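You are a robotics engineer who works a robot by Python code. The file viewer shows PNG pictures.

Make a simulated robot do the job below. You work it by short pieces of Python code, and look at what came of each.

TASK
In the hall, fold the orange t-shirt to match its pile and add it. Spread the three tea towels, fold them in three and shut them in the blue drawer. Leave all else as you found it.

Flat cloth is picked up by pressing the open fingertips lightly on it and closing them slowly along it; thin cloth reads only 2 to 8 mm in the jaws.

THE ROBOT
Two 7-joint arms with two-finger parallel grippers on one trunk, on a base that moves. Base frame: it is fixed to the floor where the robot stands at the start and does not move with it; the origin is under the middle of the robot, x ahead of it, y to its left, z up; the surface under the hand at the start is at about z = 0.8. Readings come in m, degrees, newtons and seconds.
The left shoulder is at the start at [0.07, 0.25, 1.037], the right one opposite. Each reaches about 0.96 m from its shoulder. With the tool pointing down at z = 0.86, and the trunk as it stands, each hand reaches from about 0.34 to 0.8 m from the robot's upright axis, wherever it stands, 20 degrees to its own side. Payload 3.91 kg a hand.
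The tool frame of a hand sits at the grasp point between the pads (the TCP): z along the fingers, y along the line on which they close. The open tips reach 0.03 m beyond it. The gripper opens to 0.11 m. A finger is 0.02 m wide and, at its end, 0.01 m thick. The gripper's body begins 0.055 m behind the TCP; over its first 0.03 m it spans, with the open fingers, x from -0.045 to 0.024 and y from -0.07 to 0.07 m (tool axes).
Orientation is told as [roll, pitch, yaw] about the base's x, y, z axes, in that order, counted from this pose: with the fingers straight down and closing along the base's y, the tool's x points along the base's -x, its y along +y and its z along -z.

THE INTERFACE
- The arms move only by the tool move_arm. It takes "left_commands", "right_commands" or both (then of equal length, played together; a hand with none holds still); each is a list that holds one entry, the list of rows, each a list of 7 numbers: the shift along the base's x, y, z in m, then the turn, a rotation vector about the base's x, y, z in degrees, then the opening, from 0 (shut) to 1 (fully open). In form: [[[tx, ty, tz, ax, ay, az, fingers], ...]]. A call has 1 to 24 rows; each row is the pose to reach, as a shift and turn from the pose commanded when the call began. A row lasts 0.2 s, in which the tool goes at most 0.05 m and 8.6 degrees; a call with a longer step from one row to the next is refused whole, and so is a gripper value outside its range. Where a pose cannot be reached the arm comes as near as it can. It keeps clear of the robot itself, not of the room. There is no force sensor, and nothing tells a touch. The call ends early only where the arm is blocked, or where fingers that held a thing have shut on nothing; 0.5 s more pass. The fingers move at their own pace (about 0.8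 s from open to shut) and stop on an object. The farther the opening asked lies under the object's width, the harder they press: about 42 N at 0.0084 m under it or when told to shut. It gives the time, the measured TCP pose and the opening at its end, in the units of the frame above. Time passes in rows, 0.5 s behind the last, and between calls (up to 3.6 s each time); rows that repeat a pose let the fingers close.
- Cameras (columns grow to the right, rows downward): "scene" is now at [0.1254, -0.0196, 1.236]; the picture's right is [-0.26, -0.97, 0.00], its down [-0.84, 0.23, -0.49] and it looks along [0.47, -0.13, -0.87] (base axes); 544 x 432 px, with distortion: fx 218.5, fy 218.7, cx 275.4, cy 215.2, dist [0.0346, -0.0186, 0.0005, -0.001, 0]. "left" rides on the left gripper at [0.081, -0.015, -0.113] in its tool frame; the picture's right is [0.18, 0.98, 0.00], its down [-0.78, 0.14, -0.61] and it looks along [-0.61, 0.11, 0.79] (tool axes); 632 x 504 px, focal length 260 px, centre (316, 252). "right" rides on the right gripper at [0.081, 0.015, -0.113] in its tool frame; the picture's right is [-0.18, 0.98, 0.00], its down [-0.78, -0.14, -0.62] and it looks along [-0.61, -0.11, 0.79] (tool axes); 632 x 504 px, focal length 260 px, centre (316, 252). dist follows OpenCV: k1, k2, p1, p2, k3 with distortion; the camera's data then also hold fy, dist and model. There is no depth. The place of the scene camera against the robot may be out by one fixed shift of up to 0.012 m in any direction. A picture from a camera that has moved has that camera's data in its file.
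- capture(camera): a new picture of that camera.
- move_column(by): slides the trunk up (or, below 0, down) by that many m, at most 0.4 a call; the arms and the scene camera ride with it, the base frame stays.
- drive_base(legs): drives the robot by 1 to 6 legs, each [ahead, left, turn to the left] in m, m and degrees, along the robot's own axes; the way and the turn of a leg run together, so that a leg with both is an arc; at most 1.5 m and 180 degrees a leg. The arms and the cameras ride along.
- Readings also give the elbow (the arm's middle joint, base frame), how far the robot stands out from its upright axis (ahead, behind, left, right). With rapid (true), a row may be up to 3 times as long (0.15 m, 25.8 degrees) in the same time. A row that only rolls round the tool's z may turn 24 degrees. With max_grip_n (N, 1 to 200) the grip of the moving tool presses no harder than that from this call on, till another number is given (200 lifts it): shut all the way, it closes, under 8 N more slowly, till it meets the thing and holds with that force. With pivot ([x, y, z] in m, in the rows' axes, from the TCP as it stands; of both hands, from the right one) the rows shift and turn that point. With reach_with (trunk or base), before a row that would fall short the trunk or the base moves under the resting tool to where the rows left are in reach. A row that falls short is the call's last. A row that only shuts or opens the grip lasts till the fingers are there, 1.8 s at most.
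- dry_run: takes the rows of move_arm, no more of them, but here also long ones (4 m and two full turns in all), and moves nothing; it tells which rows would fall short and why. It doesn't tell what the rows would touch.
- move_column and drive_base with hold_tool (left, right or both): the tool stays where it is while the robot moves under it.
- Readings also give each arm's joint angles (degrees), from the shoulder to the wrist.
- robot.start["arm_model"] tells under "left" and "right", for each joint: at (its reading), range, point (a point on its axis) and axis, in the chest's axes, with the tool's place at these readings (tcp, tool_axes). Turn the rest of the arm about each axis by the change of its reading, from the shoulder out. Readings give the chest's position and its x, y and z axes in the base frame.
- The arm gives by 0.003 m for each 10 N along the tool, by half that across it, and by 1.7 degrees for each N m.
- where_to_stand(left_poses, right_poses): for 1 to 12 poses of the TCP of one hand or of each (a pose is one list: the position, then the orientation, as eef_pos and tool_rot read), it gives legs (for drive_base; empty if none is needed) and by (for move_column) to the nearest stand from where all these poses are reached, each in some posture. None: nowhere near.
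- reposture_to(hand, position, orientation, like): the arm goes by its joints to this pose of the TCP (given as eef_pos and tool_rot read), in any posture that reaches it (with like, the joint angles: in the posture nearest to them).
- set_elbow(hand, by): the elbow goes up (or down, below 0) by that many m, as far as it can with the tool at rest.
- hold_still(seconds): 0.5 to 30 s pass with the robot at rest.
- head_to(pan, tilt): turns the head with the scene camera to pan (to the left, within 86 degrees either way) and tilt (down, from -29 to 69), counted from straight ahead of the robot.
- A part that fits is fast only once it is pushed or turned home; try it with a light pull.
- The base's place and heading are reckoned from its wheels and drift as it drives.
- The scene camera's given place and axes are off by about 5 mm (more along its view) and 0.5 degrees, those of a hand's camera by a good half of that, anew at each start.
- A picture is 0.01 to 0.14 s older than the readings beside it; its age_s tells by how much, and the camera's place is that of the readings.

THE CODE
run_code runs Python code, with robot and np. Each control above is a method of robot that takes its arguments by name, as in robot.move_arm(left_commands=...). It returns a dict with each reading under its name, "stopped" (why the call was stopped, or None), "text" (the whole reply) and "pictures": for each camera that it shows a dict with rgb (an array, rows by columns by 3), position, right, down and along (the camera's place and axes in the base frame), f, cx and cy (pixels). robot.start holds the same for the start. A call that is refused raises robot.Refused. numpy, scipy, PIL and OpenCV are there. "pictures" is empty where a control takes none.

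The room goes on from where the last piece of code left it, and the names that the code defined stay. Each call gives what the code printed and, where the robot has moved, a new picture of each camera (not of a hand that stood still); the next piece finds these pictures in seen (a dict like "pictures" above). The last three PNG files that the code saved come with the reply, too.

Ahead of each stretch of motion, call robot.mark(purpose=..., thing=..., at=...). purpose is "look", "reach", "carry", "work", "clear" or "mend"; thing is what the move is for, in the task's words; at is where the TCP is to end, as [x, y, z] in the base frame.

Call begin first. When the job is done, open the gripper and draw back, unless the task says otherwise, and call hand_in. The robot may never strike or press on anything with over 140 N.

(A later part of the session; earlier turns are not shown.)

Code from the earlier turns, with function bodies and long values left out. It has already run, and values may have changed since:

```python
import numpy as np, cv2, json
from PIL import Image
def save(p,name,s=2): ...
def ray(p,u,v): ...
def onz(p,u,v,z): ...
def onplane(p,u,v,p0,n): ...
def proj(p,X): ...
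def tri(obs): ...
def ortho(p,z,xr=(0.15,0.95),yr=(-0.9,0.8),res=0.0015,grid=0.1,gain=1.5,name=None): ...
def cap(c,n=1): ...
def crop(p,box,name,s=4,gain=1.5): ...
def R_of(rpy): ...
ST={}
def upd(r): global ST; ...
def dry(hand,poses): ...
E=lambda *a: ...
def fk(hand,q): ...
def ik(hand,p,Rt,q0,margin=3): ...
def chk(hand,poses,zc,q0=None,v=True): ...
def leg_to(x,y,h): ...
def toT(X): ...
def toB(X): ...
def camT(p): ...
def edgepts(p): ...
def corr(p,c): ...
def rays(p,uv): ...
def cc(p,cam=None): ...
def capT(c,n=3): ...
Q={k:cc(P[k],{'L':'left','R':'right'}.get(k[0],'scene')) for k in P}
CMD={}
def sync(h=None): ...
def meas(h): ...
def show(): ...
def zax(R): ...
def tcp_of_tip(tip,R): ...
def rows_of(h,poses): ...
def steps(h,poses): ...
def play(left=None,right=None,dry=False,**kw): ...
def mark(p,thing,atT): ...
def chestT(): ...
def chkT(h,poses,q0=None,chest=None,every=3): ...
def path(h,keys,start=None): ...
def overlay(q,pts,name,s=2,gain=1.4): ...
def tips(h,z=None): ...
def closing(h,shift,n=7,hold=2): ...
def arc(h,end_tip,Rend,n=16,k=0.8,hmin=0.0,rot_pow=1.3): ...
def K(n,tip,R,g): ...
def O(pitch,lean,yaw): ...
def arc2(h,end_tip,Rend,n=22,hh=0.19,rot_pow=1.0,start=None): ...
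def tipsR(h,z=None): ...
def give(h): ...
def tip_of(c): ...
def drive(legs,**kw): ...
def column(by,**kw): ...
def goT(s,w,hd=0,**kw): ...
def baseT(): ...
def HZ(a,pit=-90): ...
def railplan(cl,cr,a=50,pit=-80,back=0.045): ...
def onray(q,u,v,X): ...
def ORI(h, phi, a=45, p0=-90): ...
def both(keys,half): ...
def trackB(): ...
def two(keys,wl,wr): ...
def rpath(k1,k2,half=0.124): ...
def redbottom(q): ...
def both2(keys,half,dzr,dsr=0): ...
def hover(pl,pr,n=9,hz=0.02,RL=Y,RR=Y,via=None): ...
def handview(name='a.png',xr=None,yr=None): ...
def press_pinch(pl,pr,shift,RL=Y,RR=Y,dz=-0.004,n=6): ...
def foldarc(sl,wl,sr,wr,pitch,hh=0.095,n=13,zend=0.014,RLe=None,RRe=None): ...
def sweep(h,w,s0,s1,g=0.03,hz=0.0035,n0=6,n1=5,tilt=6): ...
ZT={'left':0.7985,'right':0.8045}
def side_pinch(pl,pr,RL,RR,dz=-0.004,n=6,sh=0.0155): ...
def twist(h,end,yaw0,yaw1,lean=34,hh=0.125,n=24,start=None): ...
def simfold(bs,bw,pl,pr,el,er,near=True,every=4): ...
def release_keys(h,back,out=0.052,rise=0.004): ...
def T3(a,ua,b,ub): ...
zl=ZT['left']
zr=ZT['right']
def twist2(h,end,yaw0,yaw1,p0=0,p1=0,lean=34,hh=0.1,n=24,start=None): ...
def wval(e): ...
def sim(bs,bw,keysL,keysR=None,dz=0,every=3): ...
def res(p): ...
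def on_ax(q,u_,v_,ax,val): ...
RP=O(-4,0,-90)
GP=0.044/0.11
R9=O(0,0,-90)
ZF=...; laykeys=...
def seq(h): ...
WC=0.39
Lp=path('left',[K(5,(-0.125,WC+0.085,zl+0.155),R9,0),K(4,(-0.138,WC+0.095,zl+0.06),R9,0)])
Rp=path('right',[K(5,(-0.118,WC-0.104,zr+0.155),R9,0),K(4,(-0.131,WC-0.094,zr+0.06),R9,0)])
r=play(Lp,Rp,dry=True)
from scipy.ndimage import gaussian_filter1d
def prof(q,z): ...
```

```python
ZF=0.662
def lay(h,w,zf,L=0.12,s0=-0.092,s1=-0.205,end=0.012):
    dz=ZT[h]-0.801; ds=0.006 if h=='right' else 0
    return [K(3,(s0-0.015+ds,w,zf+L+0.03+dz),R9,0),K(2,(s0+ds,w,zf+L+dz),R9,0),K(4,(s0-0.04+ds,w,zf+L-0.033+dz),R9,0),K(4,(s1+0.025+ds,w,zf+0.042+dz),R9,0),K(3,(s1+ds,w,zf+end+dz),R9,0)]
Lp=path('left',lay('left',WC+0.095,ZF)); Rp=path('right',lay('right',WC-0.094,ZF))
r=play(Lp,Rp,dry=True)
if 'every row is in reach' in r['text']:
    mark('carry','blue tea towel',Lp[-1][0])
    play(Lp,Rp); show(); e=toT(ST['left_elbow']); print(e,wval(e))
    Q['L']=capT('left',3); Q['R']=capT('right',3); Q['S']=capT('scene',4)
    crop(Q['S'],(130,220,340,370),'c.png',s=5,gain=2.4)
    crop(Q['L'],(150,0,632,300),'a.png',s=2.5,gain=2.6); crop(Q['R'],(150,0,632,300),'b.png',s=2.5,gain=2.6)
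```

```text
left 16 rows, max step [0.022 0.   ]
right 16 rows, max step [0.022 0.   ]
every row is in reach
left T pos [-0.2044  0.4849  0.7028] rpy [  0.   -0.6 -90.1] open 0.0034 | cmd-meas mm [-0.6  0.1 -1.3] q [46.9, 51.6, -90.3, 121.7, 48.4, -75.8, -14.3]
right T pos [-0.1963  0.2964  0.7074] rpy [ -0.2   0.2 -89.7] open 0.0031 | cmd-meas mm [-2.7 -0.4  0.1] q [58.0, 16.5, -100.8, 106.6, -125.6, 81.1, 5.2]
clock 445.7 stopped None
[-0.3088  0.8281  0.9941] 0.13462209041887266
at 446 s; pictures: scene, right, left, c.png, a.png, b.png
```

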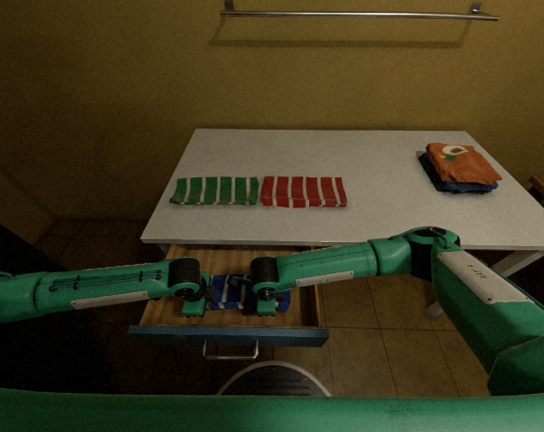

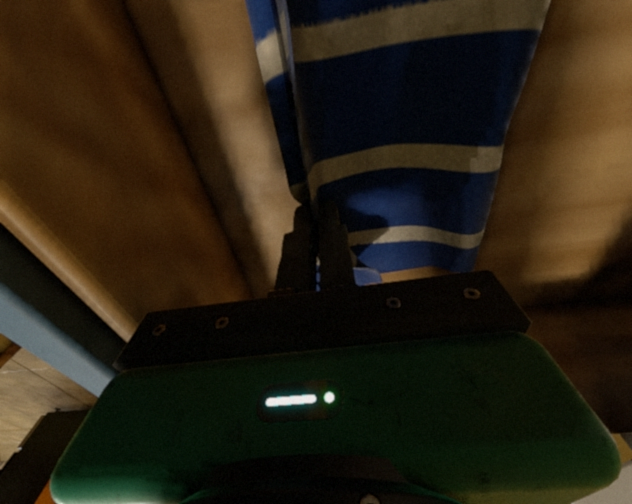

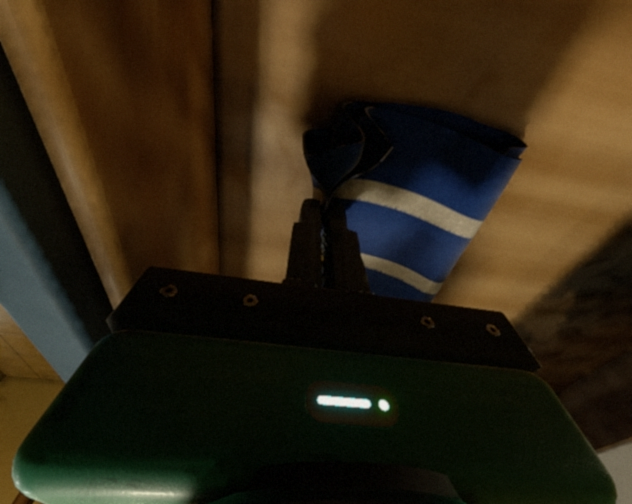

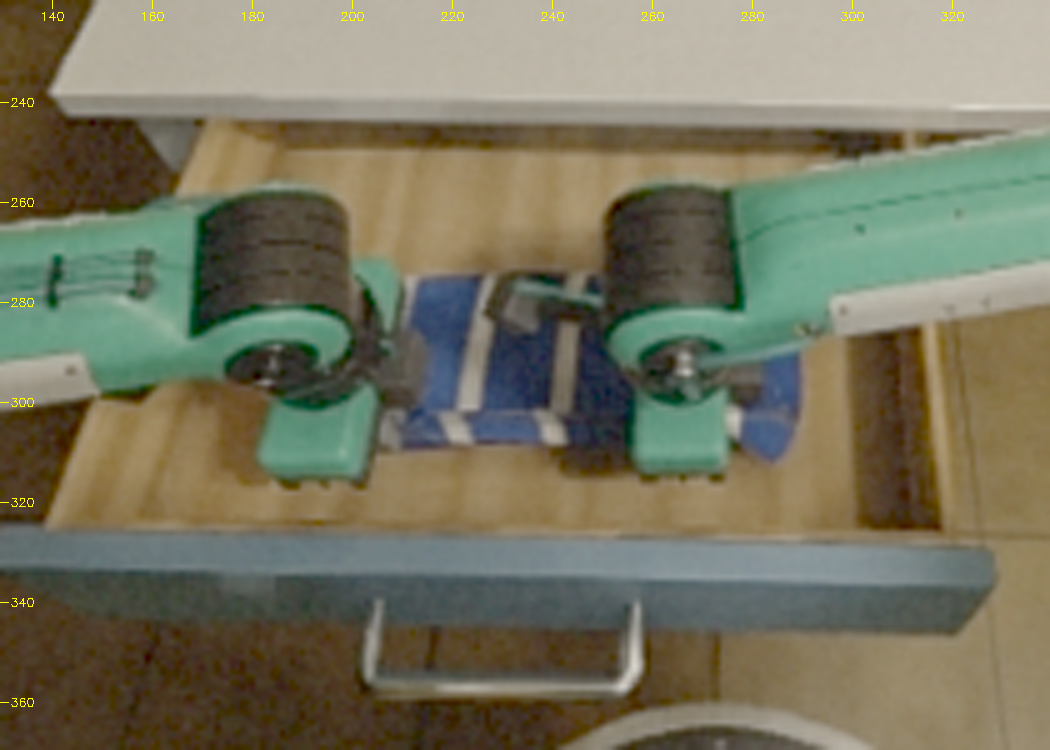

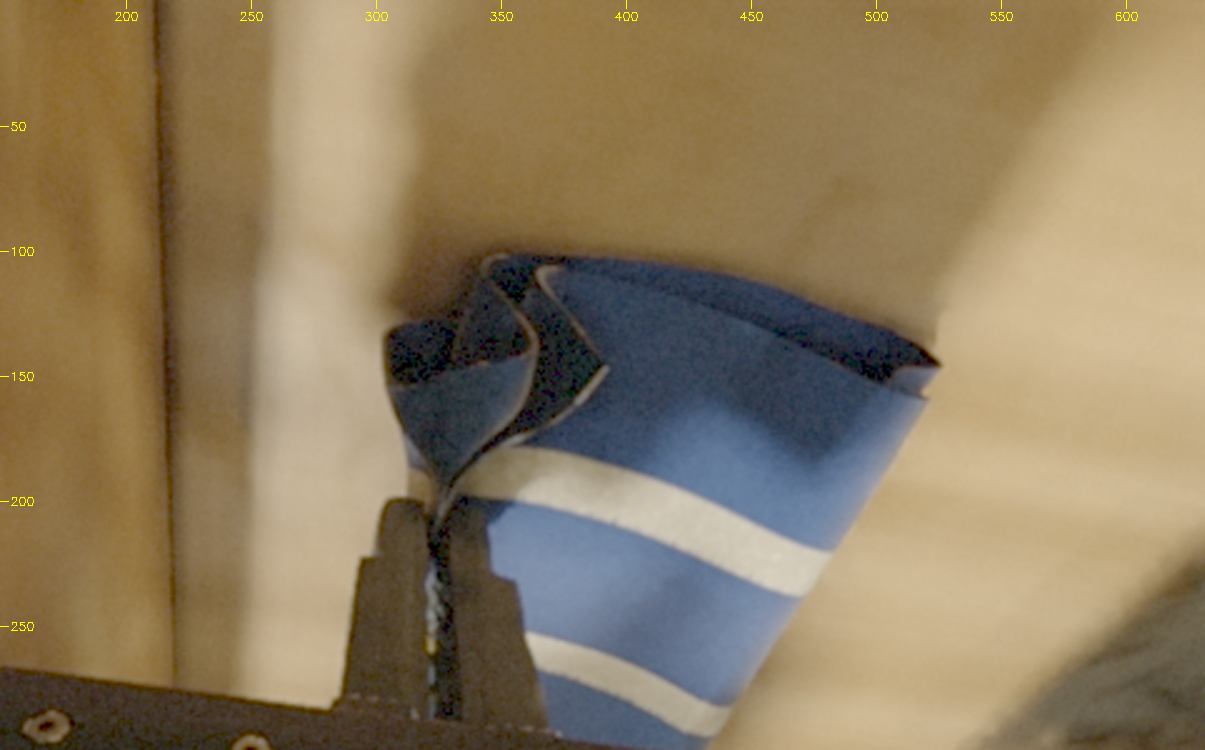

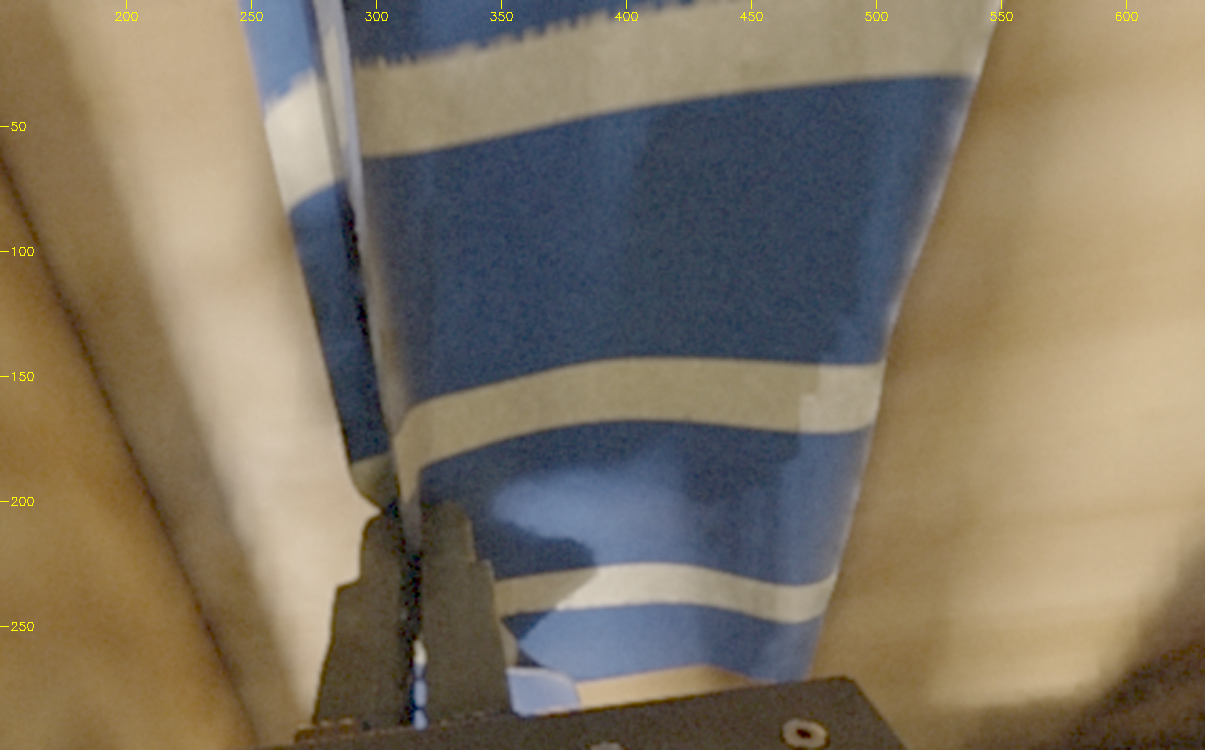

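```python
def rel_keys(h,g=0.024,sw=0.02):
    t=tip_of(CMD[h]); g_=g/0.11
    return [K(3,t+[-g/2+0.002,0,0.002],O(5,0,-90),g_),K(4,t+[-g/2-sw,0,0.008],O(18,0,-90),g_),K(3,t+[-g/2-sw+0.004,0,0.05],O(14,0,-90),g_),K(4,t+[0.02,0,0.15],O(0,0,-90),GP)]
Lp=path('left',rel_keys('left')); Rp=path('right',rel_keys('right'))
r=play(Lp,Rp,dry=True)
if 'every row is in reach' in r['text']:
    mark('clear','blue tea towel',Lp[-1][0])
    play(Lp,Rp); show(); e=toT(ST['left_elbow']); print(e,wval(e))
    Q['L']=capT('left',3); Q['R']=capT('right',3); Q['S']=capT('scene',4)
    crop(Q['L'],(150,0,632,300),'a.png',s=2.5,gain=2.6); crop(Q['R'],(150,0,632,300),'b.png',s=2.5,gain=2.6)
    ortho(Q['S'],0.806,xr=(0.0,0.32),yr=(-0.05,0.72),res=0.0006,grid=0.05,name='c.png')
```

```text
left 14 rows, max step [0.034 3.5  ]
right 14 rows, max step [0.034 3.5  ]
every row is in reach
left T pos [-0.1844  0.4842  0.8519] rpy [ -0.1  -0.6 -89.6] open 0.0442 | cmd-meas mm [-0.6  0.8 -0.4] q [60.1, 54.8, -81.7, 132.9, 66.4, -88.9, -12.3]
right T pos [-0.1759  0.2946  0.8567] rpy [ -0.2   0.2 -89.7] open 0.0442 | cmd-meas mm [-3.1  1.4  0.8] q [69.7, 17.5, -90.9, 116.3, -110.5, 92.0, 7.9]
clock 449.6 stopped None
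[-0.2873  0.8419  1.0549] 0.1394237303248853
at 450 s; pictures: scene, right, left, a.png, b.png, c.png
```

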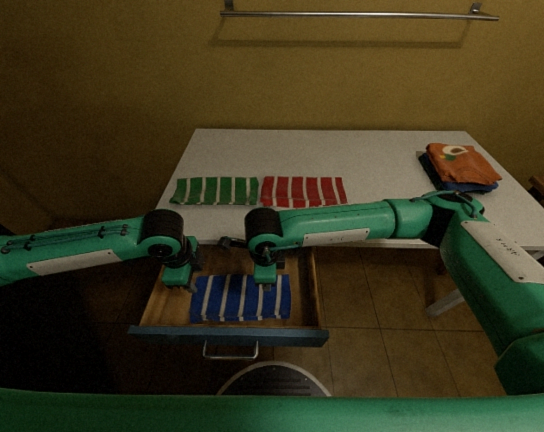

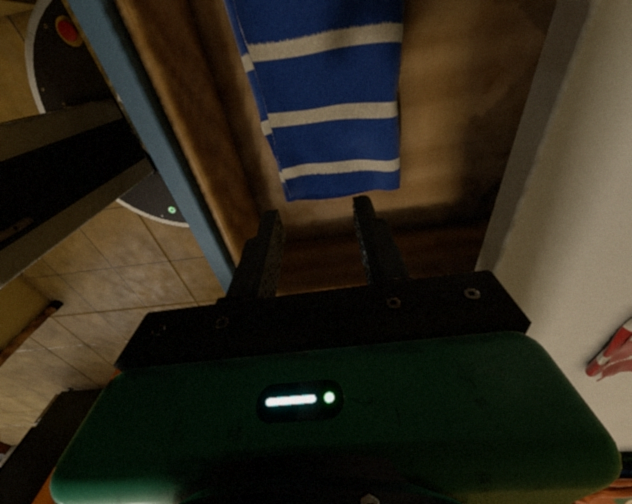

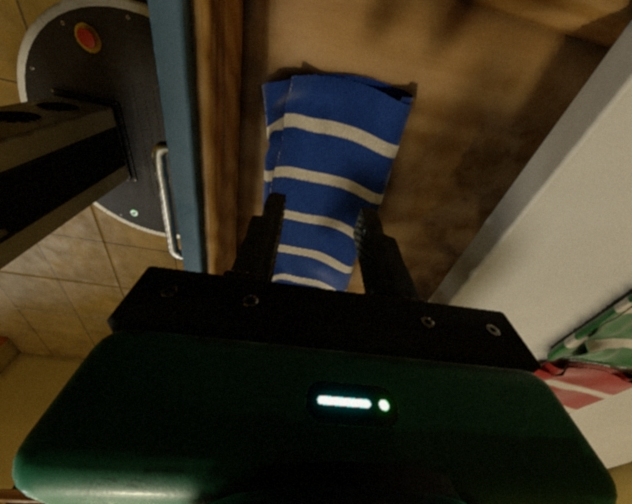

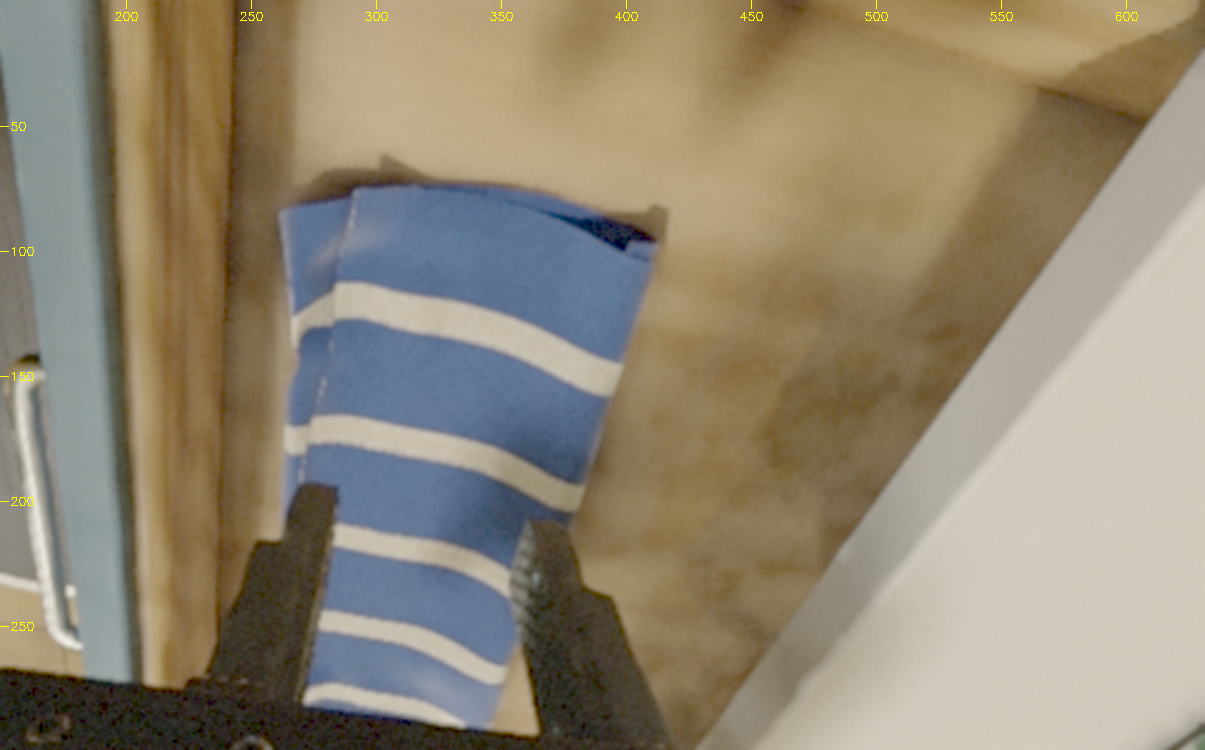

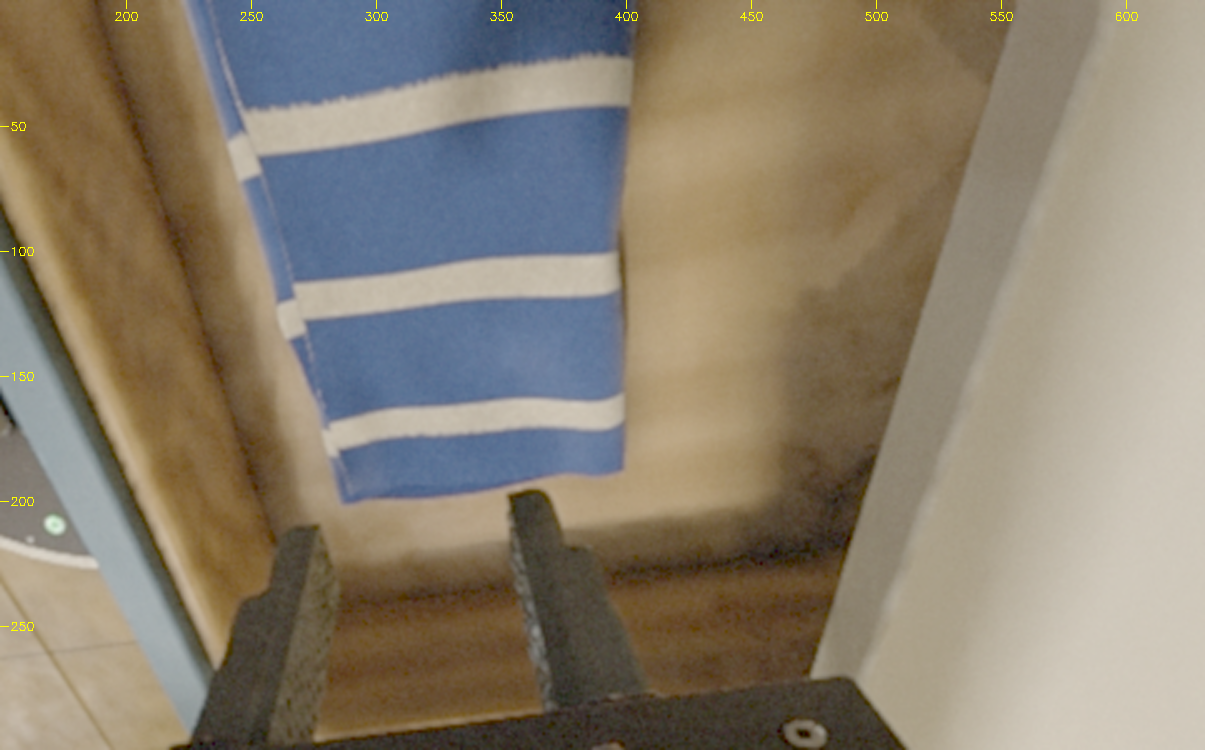

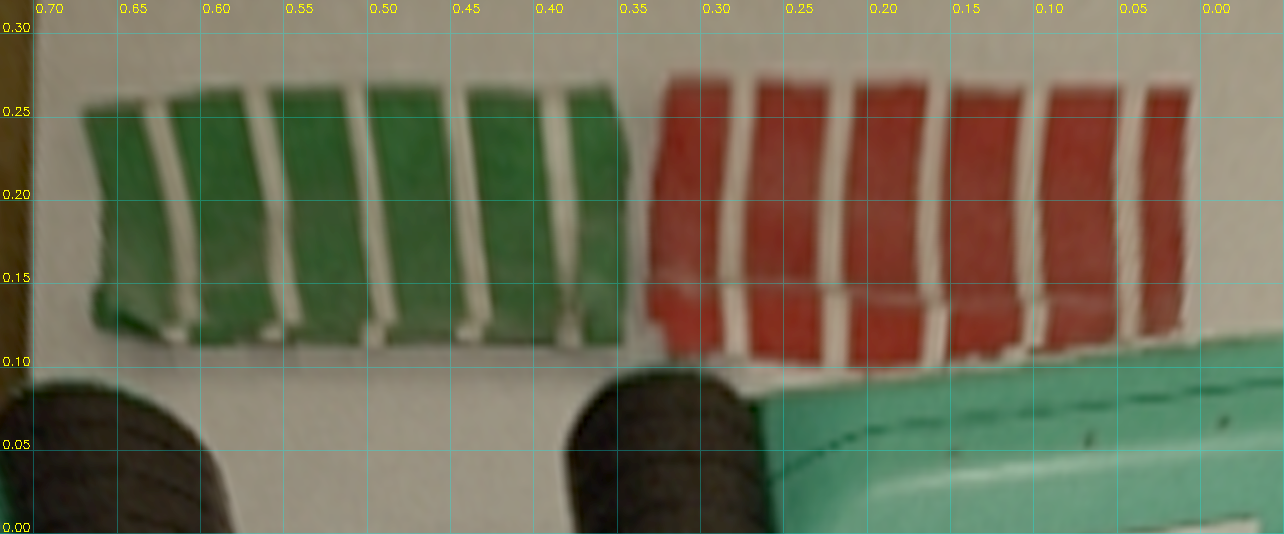

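```python
pl=(0.118,0.265); pr=(0.125,0.077)
Lp=path('left',[K(5,(-0.06,0.40,zl+0.07),RP,GP),K(7,(pl[0],pl[1],zl+0.035),RP,GP)])
Rp=path('right',[K(5,(-0.054,0.211,zr+0.07),RP,GP),K(7,(pr[0],pr[1],zr+0.035),RP,GP)])
r=play(Lp,Rp,dry=True)
if 'every row is in reach' in r['text']:
    mark('reach','red tea towel',Lp[-1][0])
    play(Lp,Rp); show(); handview(); e=toT(ST['left_elbow']); print(e,wval(e))
    Q['S']=capT('scene',4)
    ortho(Q['S'],0.672,xr=(-0.32,0.0),yr=(0.1,0.7),res=0.0006,grid=0.05,gain=2.0,name='c.png')
```

```text
left 12 rows, max step [0.04 0.8 ]
right 12 rows, max step [0.04 0.8 ]
every row is in reach
left T pos [0.1173 0.2634 0.8635] rpy [  4.4  -0.5 -89.8] open 0.0442 | cmd-meas mm [-1.4  1.6 -0.1] q [72.7, 8.3, -79.3, 66.1, 67.6, -87.2, -33.1]
right T pos [0.1262 0.0757 0.8689] rpy [  3.7   0.2 -89.6] open 0.0442 | cmd-meas mm [-3.3  1.3  0.5] q [76.2, 31.8, -84.6, 76.8, -103.7, 82.6, -45.6]
clock 453.2 stopped None
[-0.1218  0.5636  1.062 ] 0.45506659199096033
at 453 s; pictures: scene, right, left, a.png, c.png
```

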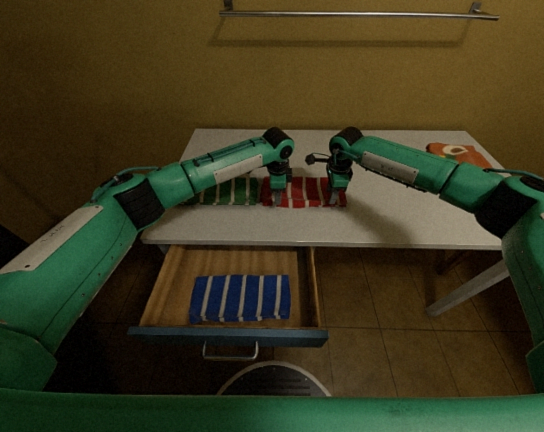

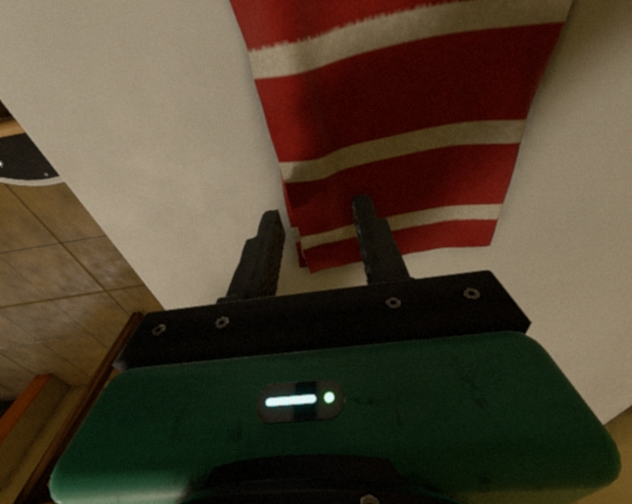

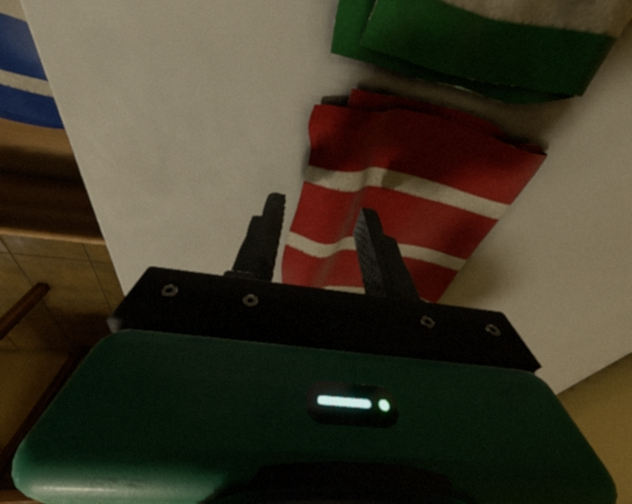

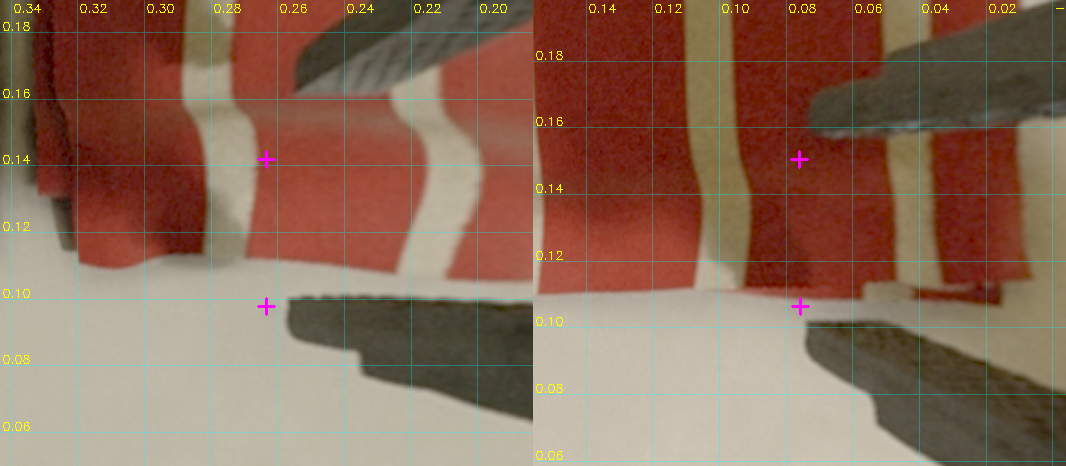

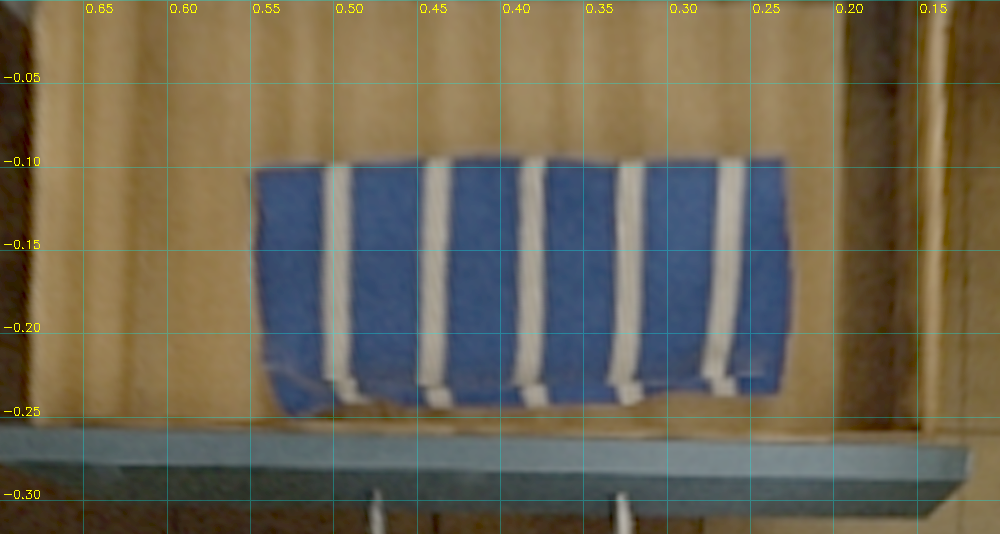

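```python
def edge_pinch(pl,pr,gl,gr,dz=-0.003,n=7):
    P={'left':pl,'right':pr}; Gs={'left':gl/0.11,'right':gr/0.11}
    pa={h:path(h,[K(2,(P[h][0],P[h][1],ZT[h]+0.018),RP,Gs[h]),K(2,(P[h][0],P[h][1],ZT[h]+dz),RP,Gs[h])]) for h in P}
    play(pa['left'],pa['right']); gv={h:give(h) for h in CMD}; print('give',gv)
    out={}
    for h in CMD:
        p,R,g=CMD[h]; p=p+[0,0,np.clip(gv[h]-3.5,-3,3)/1000]
        sh=np.array([g*0.11/2-0.004,0,0]); out[h]=[(p,R,g)]+[(p+sh*(i+1)/n,R,g*(1-(i+1)/n)) for i in range(n)]; out[h]+=[out[h][-1]]
    if min(gv.values())>1.5: out={h:v[1:] for h,v in out.items()}
    play(out['left'],out['right']); show()
mark('reach','red tea towel',[0.131,0.265,0.826])
edge_pinch((0.131,0.265),(0.124,0.077),0.052,0.046)
Q['R']=capT('right',4); Q['L']=capT('left',4)
crop(Q['R'],(200,0,460,290),'a.png',s=3,gain=2.4)
crop(Q['L'],(250,60,510,310),'b.png',s=4,gain=2.4)
```

```text
give {'left': 2.1730784922052715, 'right': 3.9730784922052953}
left T pos [0.1514 0.2629 0.8275] rpy [  4.1  -0.2 -89.8] open 0.0032 | cmd-meas mm [-0.5  2.1 -3.4] q [72.1, 3.3, -80.8, 52.5, 67.9, -82.4, -40.6]
right T pos [0.1433 0.0769 0.8354] rpy [  3.9   0.2 -89.6] open 0.0067 | cmd-meas mm [-2.4  0.1 -3.5] q [74.2, 28.8, -85.2, 70.1, -104.6, 79.5, -48.9]
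clock 456.0 stopped None
at 456 s; pictures: scene, right, left, a.png, b.png
```

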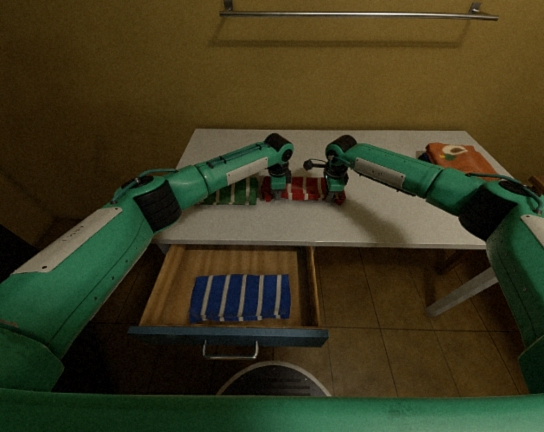

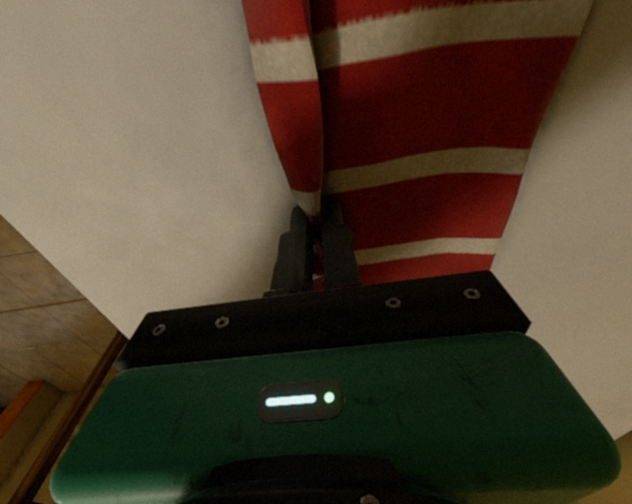

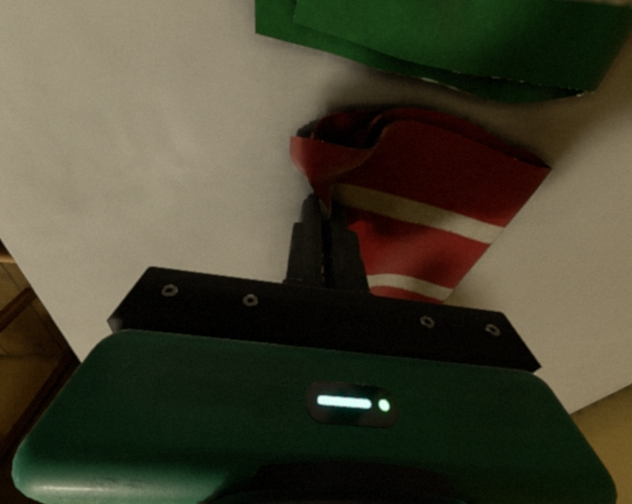

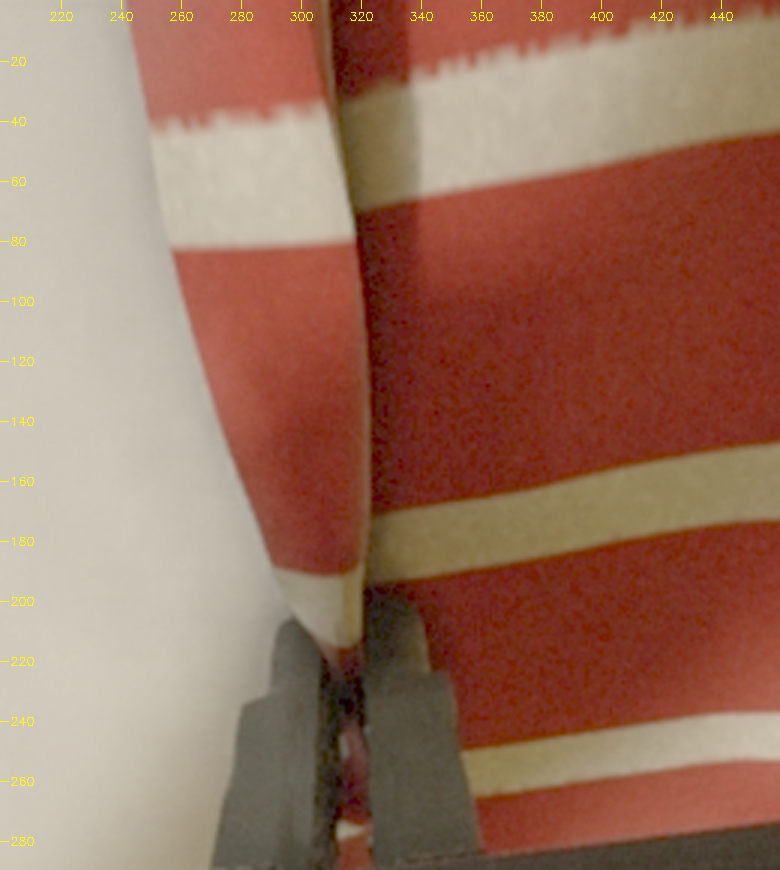

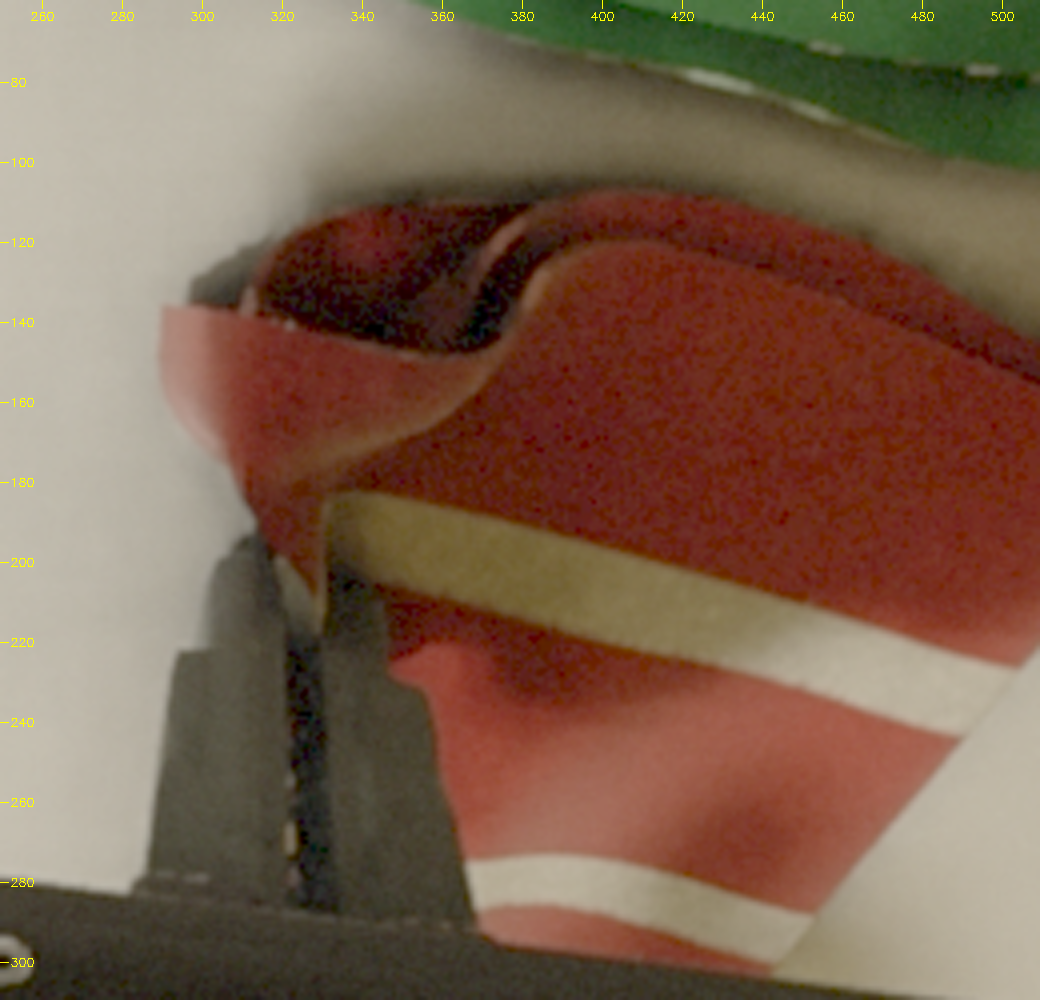

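```python
tl=tip_of(CMD['left']); tr=tip_of(CMD['right'])
Lp=path('left',[K(4,(tl[0]+0.008,tl[1],zl+0.055),RP,0)]); Rp=path('right',[K(4,(tr[0]+0.012,tr[1],zr+0.055),RP,0)])
mark('carry','red tea towel',[-0.2,0.48,0.71])
play(Lp,Rp); show()
Q['R']=capT('right',2); Q['L']=capT('left',3)
crop(Q['L'],(250,60,510,310),'b.png',s=4,gain=2.4)
crop(capT('scene',5),(240,160,365,225),'c.png',s=9,gain=2.2)
```

```text
left T pos [0.161  0.2628 0.8845] rpy [  4.   -0.2 -89.7] open 0.0032 | cmd-meas mm [-2.1  2.2 -1.1] q [76.0, 3.7, -78.2, 53.9, 69.2, -87.3, -40.5]
right T pos [0.1562 0.0756 0.8883] rpy [  3.8   0.2 -89.5] open 0.0038 | cmd-meas mm [-3.3  1.4  1.1] q [78.3, 28.7, -83.7, 69.9, -102.4, 83.9, -49.7]
clock 457.3 stopped None
at 457 s; pictures: scene, right, left, b.png, c.png
```

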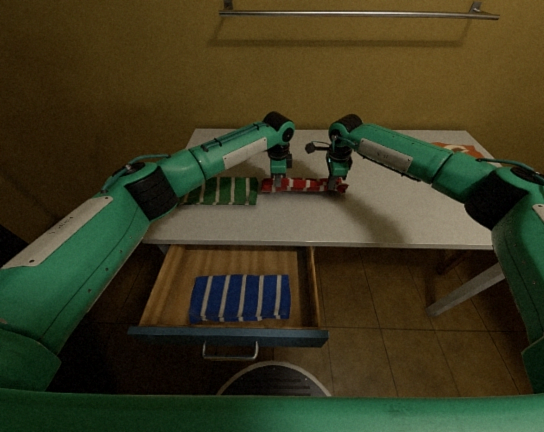

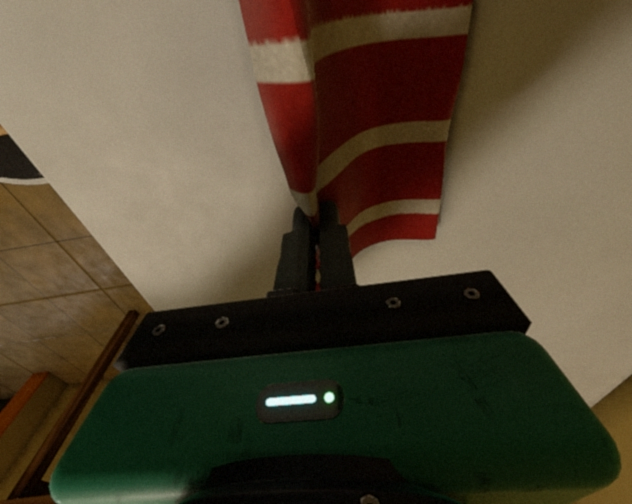

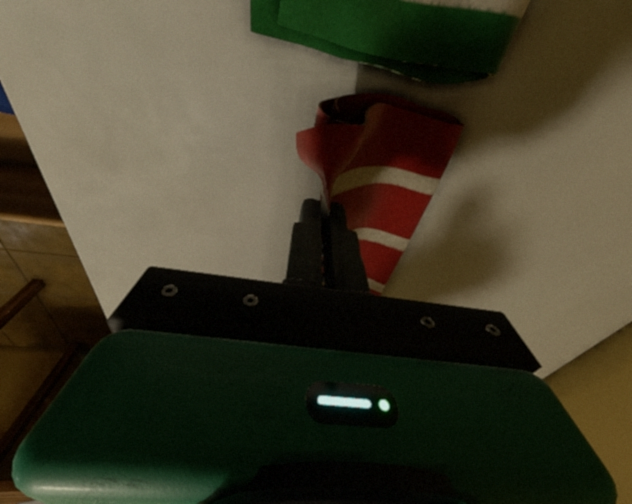

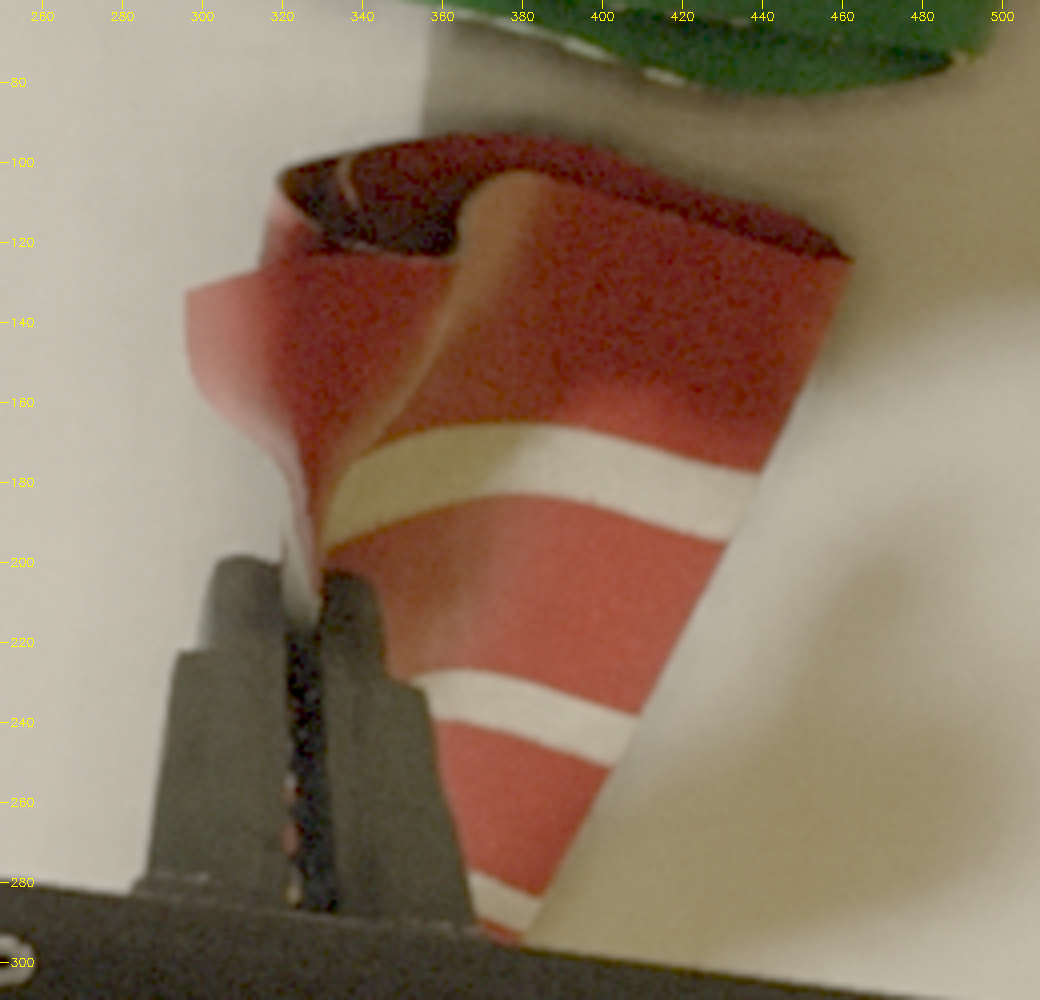

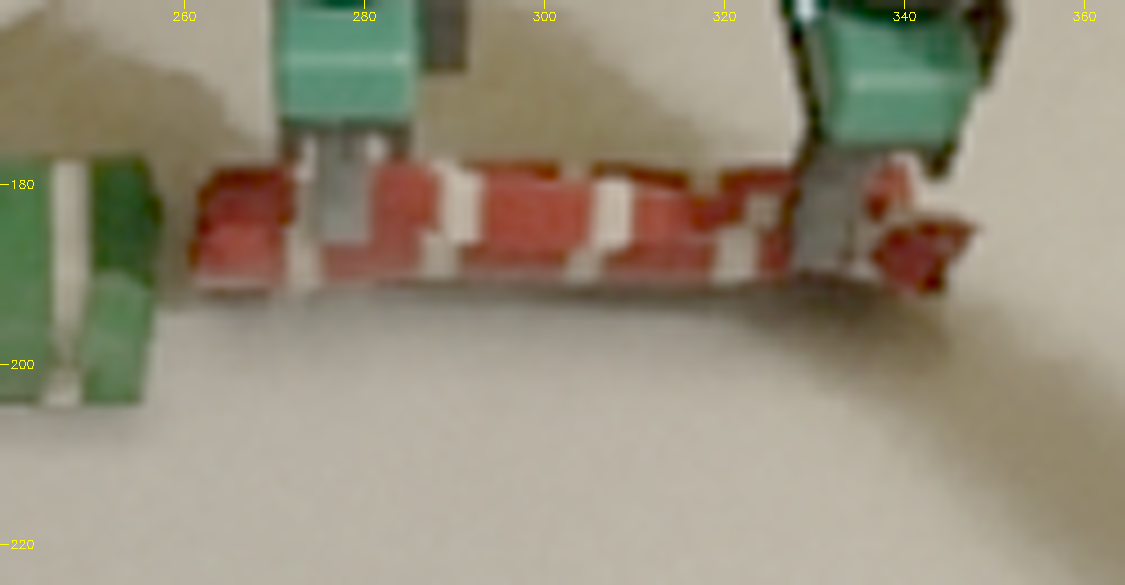

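```python
tl=tip_of(CMD['left']); tr=tip_of(CMD['right'])
Lp=path('left',[K(3,(tl[0]+0.008,tl[1],zl+0.105),RP,0)]); Rp=path('right',[K(3,(tr[0]+0.012,tr[1],zr+0.105),RP,0)])
play(Lp,Rp); show()
Q['R']=capT('right',2); Q['L']=capT('left',3)
crop(Q['L'],(250,60,510,310),'b.png',s=4,gain=2.4)
crop(capT('scene',5),(240,145,365,210),'c.png',s=9,gain=2.2)
```

```text
left T pos [0.1682 0.2642 0.9342] rpy [  4.1  -0.2 -89.7] open 0.0032 | cmd-meas mm [-1.3  0.8 -0.8] q [80.1, 3.7, -77.5, 53.7, 71.9, -90.5, -40.9]
right T pos [0.168  0.0757 0.9385] rpy [  3.8   0.2 -89.5] open 0.0038 | cmd-meas mm [-3.1  1.3  0.9] q [82.2, 27.8, -82.3, 68.2, -100.3, 87.9, -51.1]
clock 458.9 stopped None
at 459 s; pictures: scene, right, left, b.png, c.png
```

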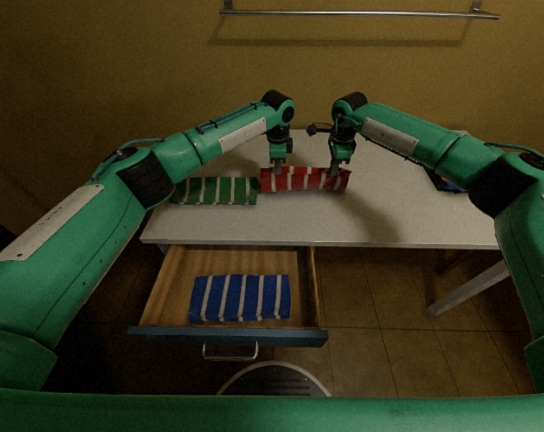

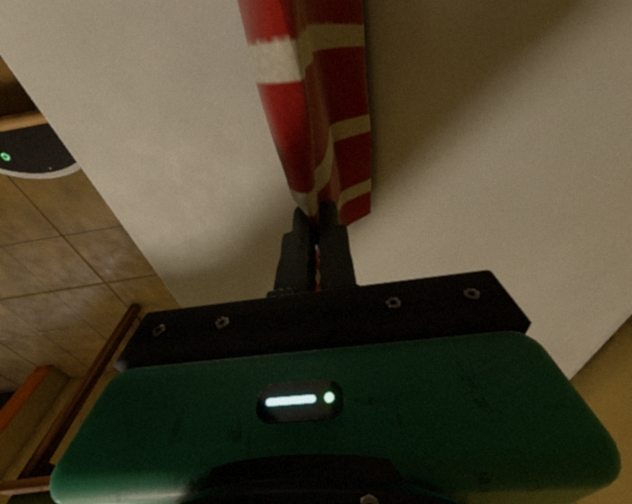

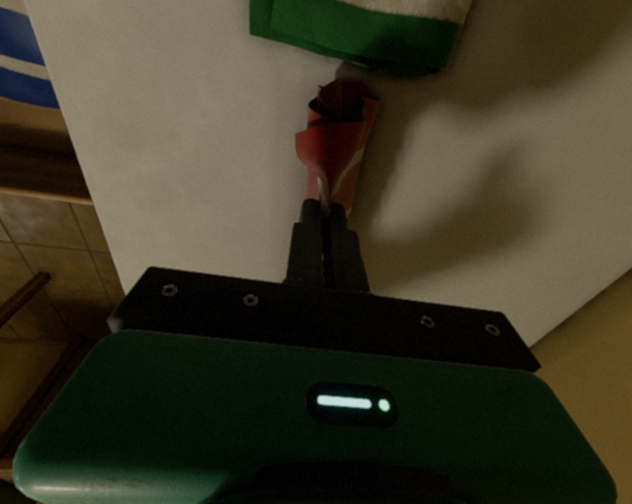

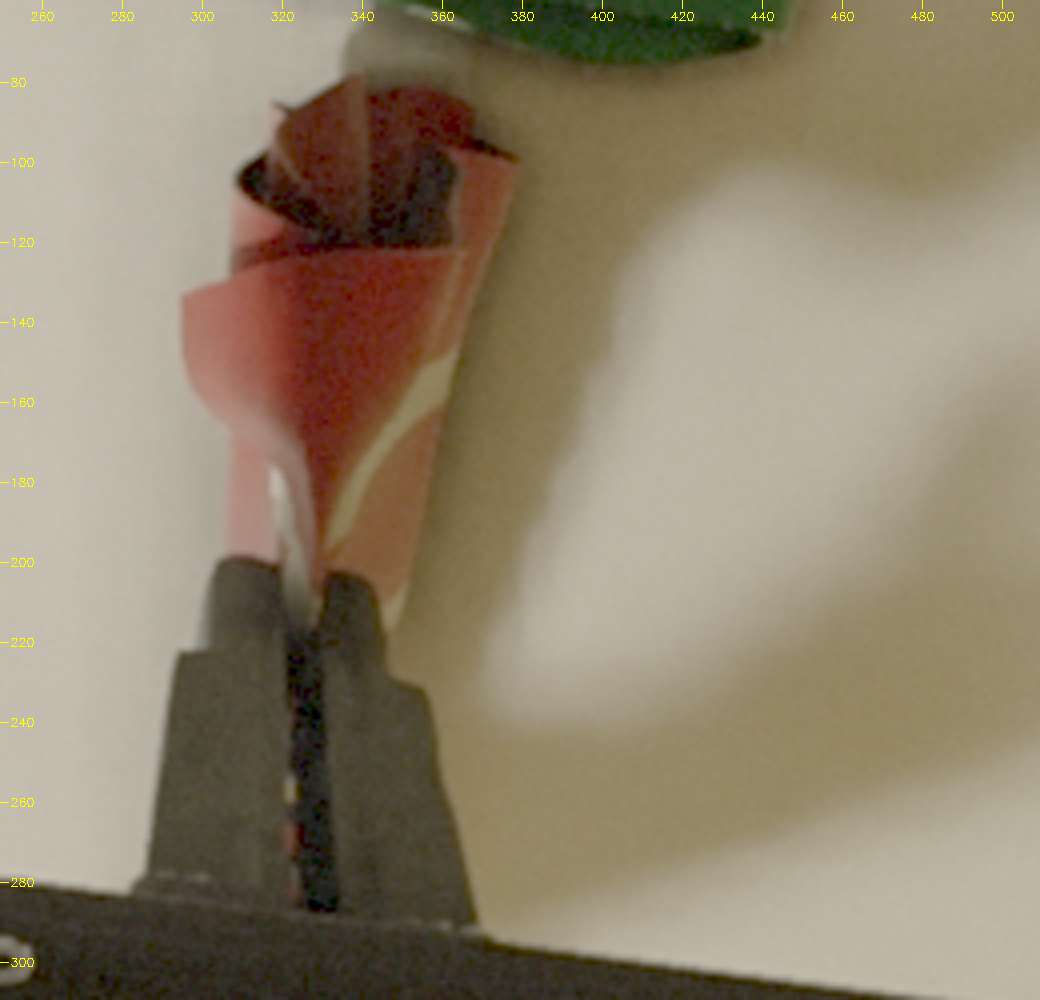

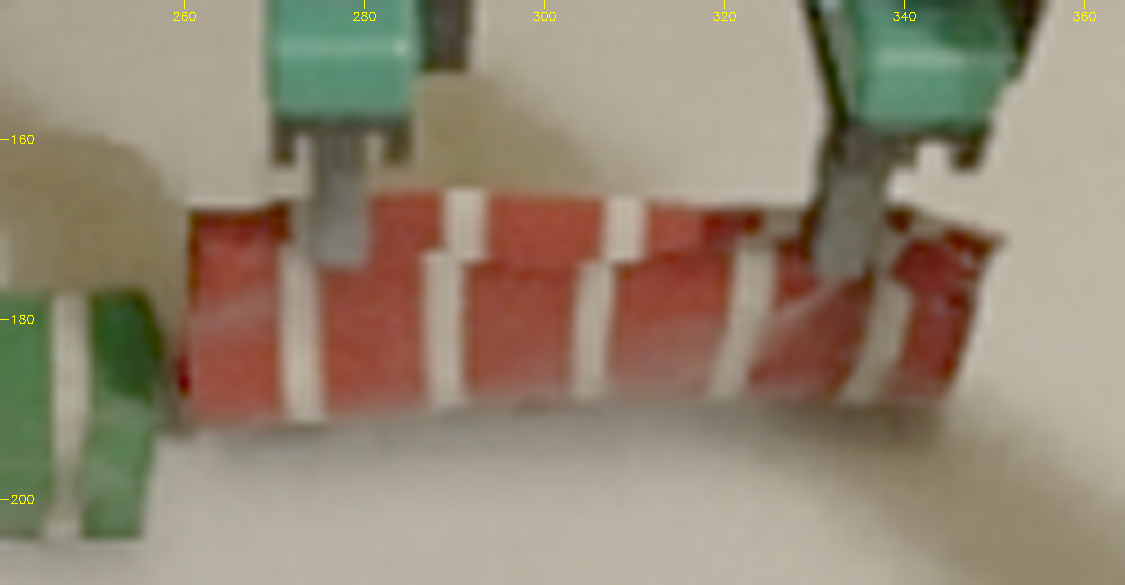

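```python
WL=0.482; WR=0.294
Lp=path('left',[K(4,(0.14,0.268,zl+0.16),RP,0),K(5,(-0.01,0.34,zl+0.168),R9,0),K(5,(-0.115,WL-0.02,zl+0.15),R9,0),K(4,(-0.132,WL,zl+0.07),R9,0)])
Rp=path('right',[K(4,(0.142,0.080,zr+0.16),RP,0),K(5,(-0.007,0.152,zr+0.168),R9,0),K(5,(-0.112,WR-0.02,zr+0.15),R9,0),K(4,(-0.129,WR,zr+0.07),R9,0)])
r=play(Lp,Rp,dry=True)
if 'every row is in reach' in r['text']:
    play(Lp,Rp); show(); e=toT(ST['left_elbow']); print(e,wval(e))
    Q['L']=capT('left',3); Q['R']=capT('right',3); Q['S']=capT('scene',4)
    crop(Q['S'],(150,210,330,340),'c.png',s=6,gain=2.4)
    crop(Q['L'],(220,30,480,290),'a.png',s=3,gain=2.6)
```

```text
left 18 rows, max step [0.04 0.8 ]
right 18 rows, max step [0.04 0.8 ]
every row is in reach
left T pos [-0.1303  0.4809  0.8996] rpy [  0.1  -0.6 -90. ] open 0.0032 | cmd-meas mm [-1.7  1.1 -1.1] q [67.7, 52.3, -79.1, 126.8, 75.0, -91.8, -16.7]
right T pos [-0.1253  0.2929  0.9045] rpy [ -0.5   0.3 -89.8] open 0.0038 | cmd-meas mm [-3.7  1.1  0. ] q [76.8, 18.0, -88.6, 111.2, -102.4, 91.6, 2.2]
clock 463.8 stopped None
[-0.2599  0.8304  1.081 ] 0.16665980292574695
at 464 s; pictures: scene, right, left, c.png, a.png
```

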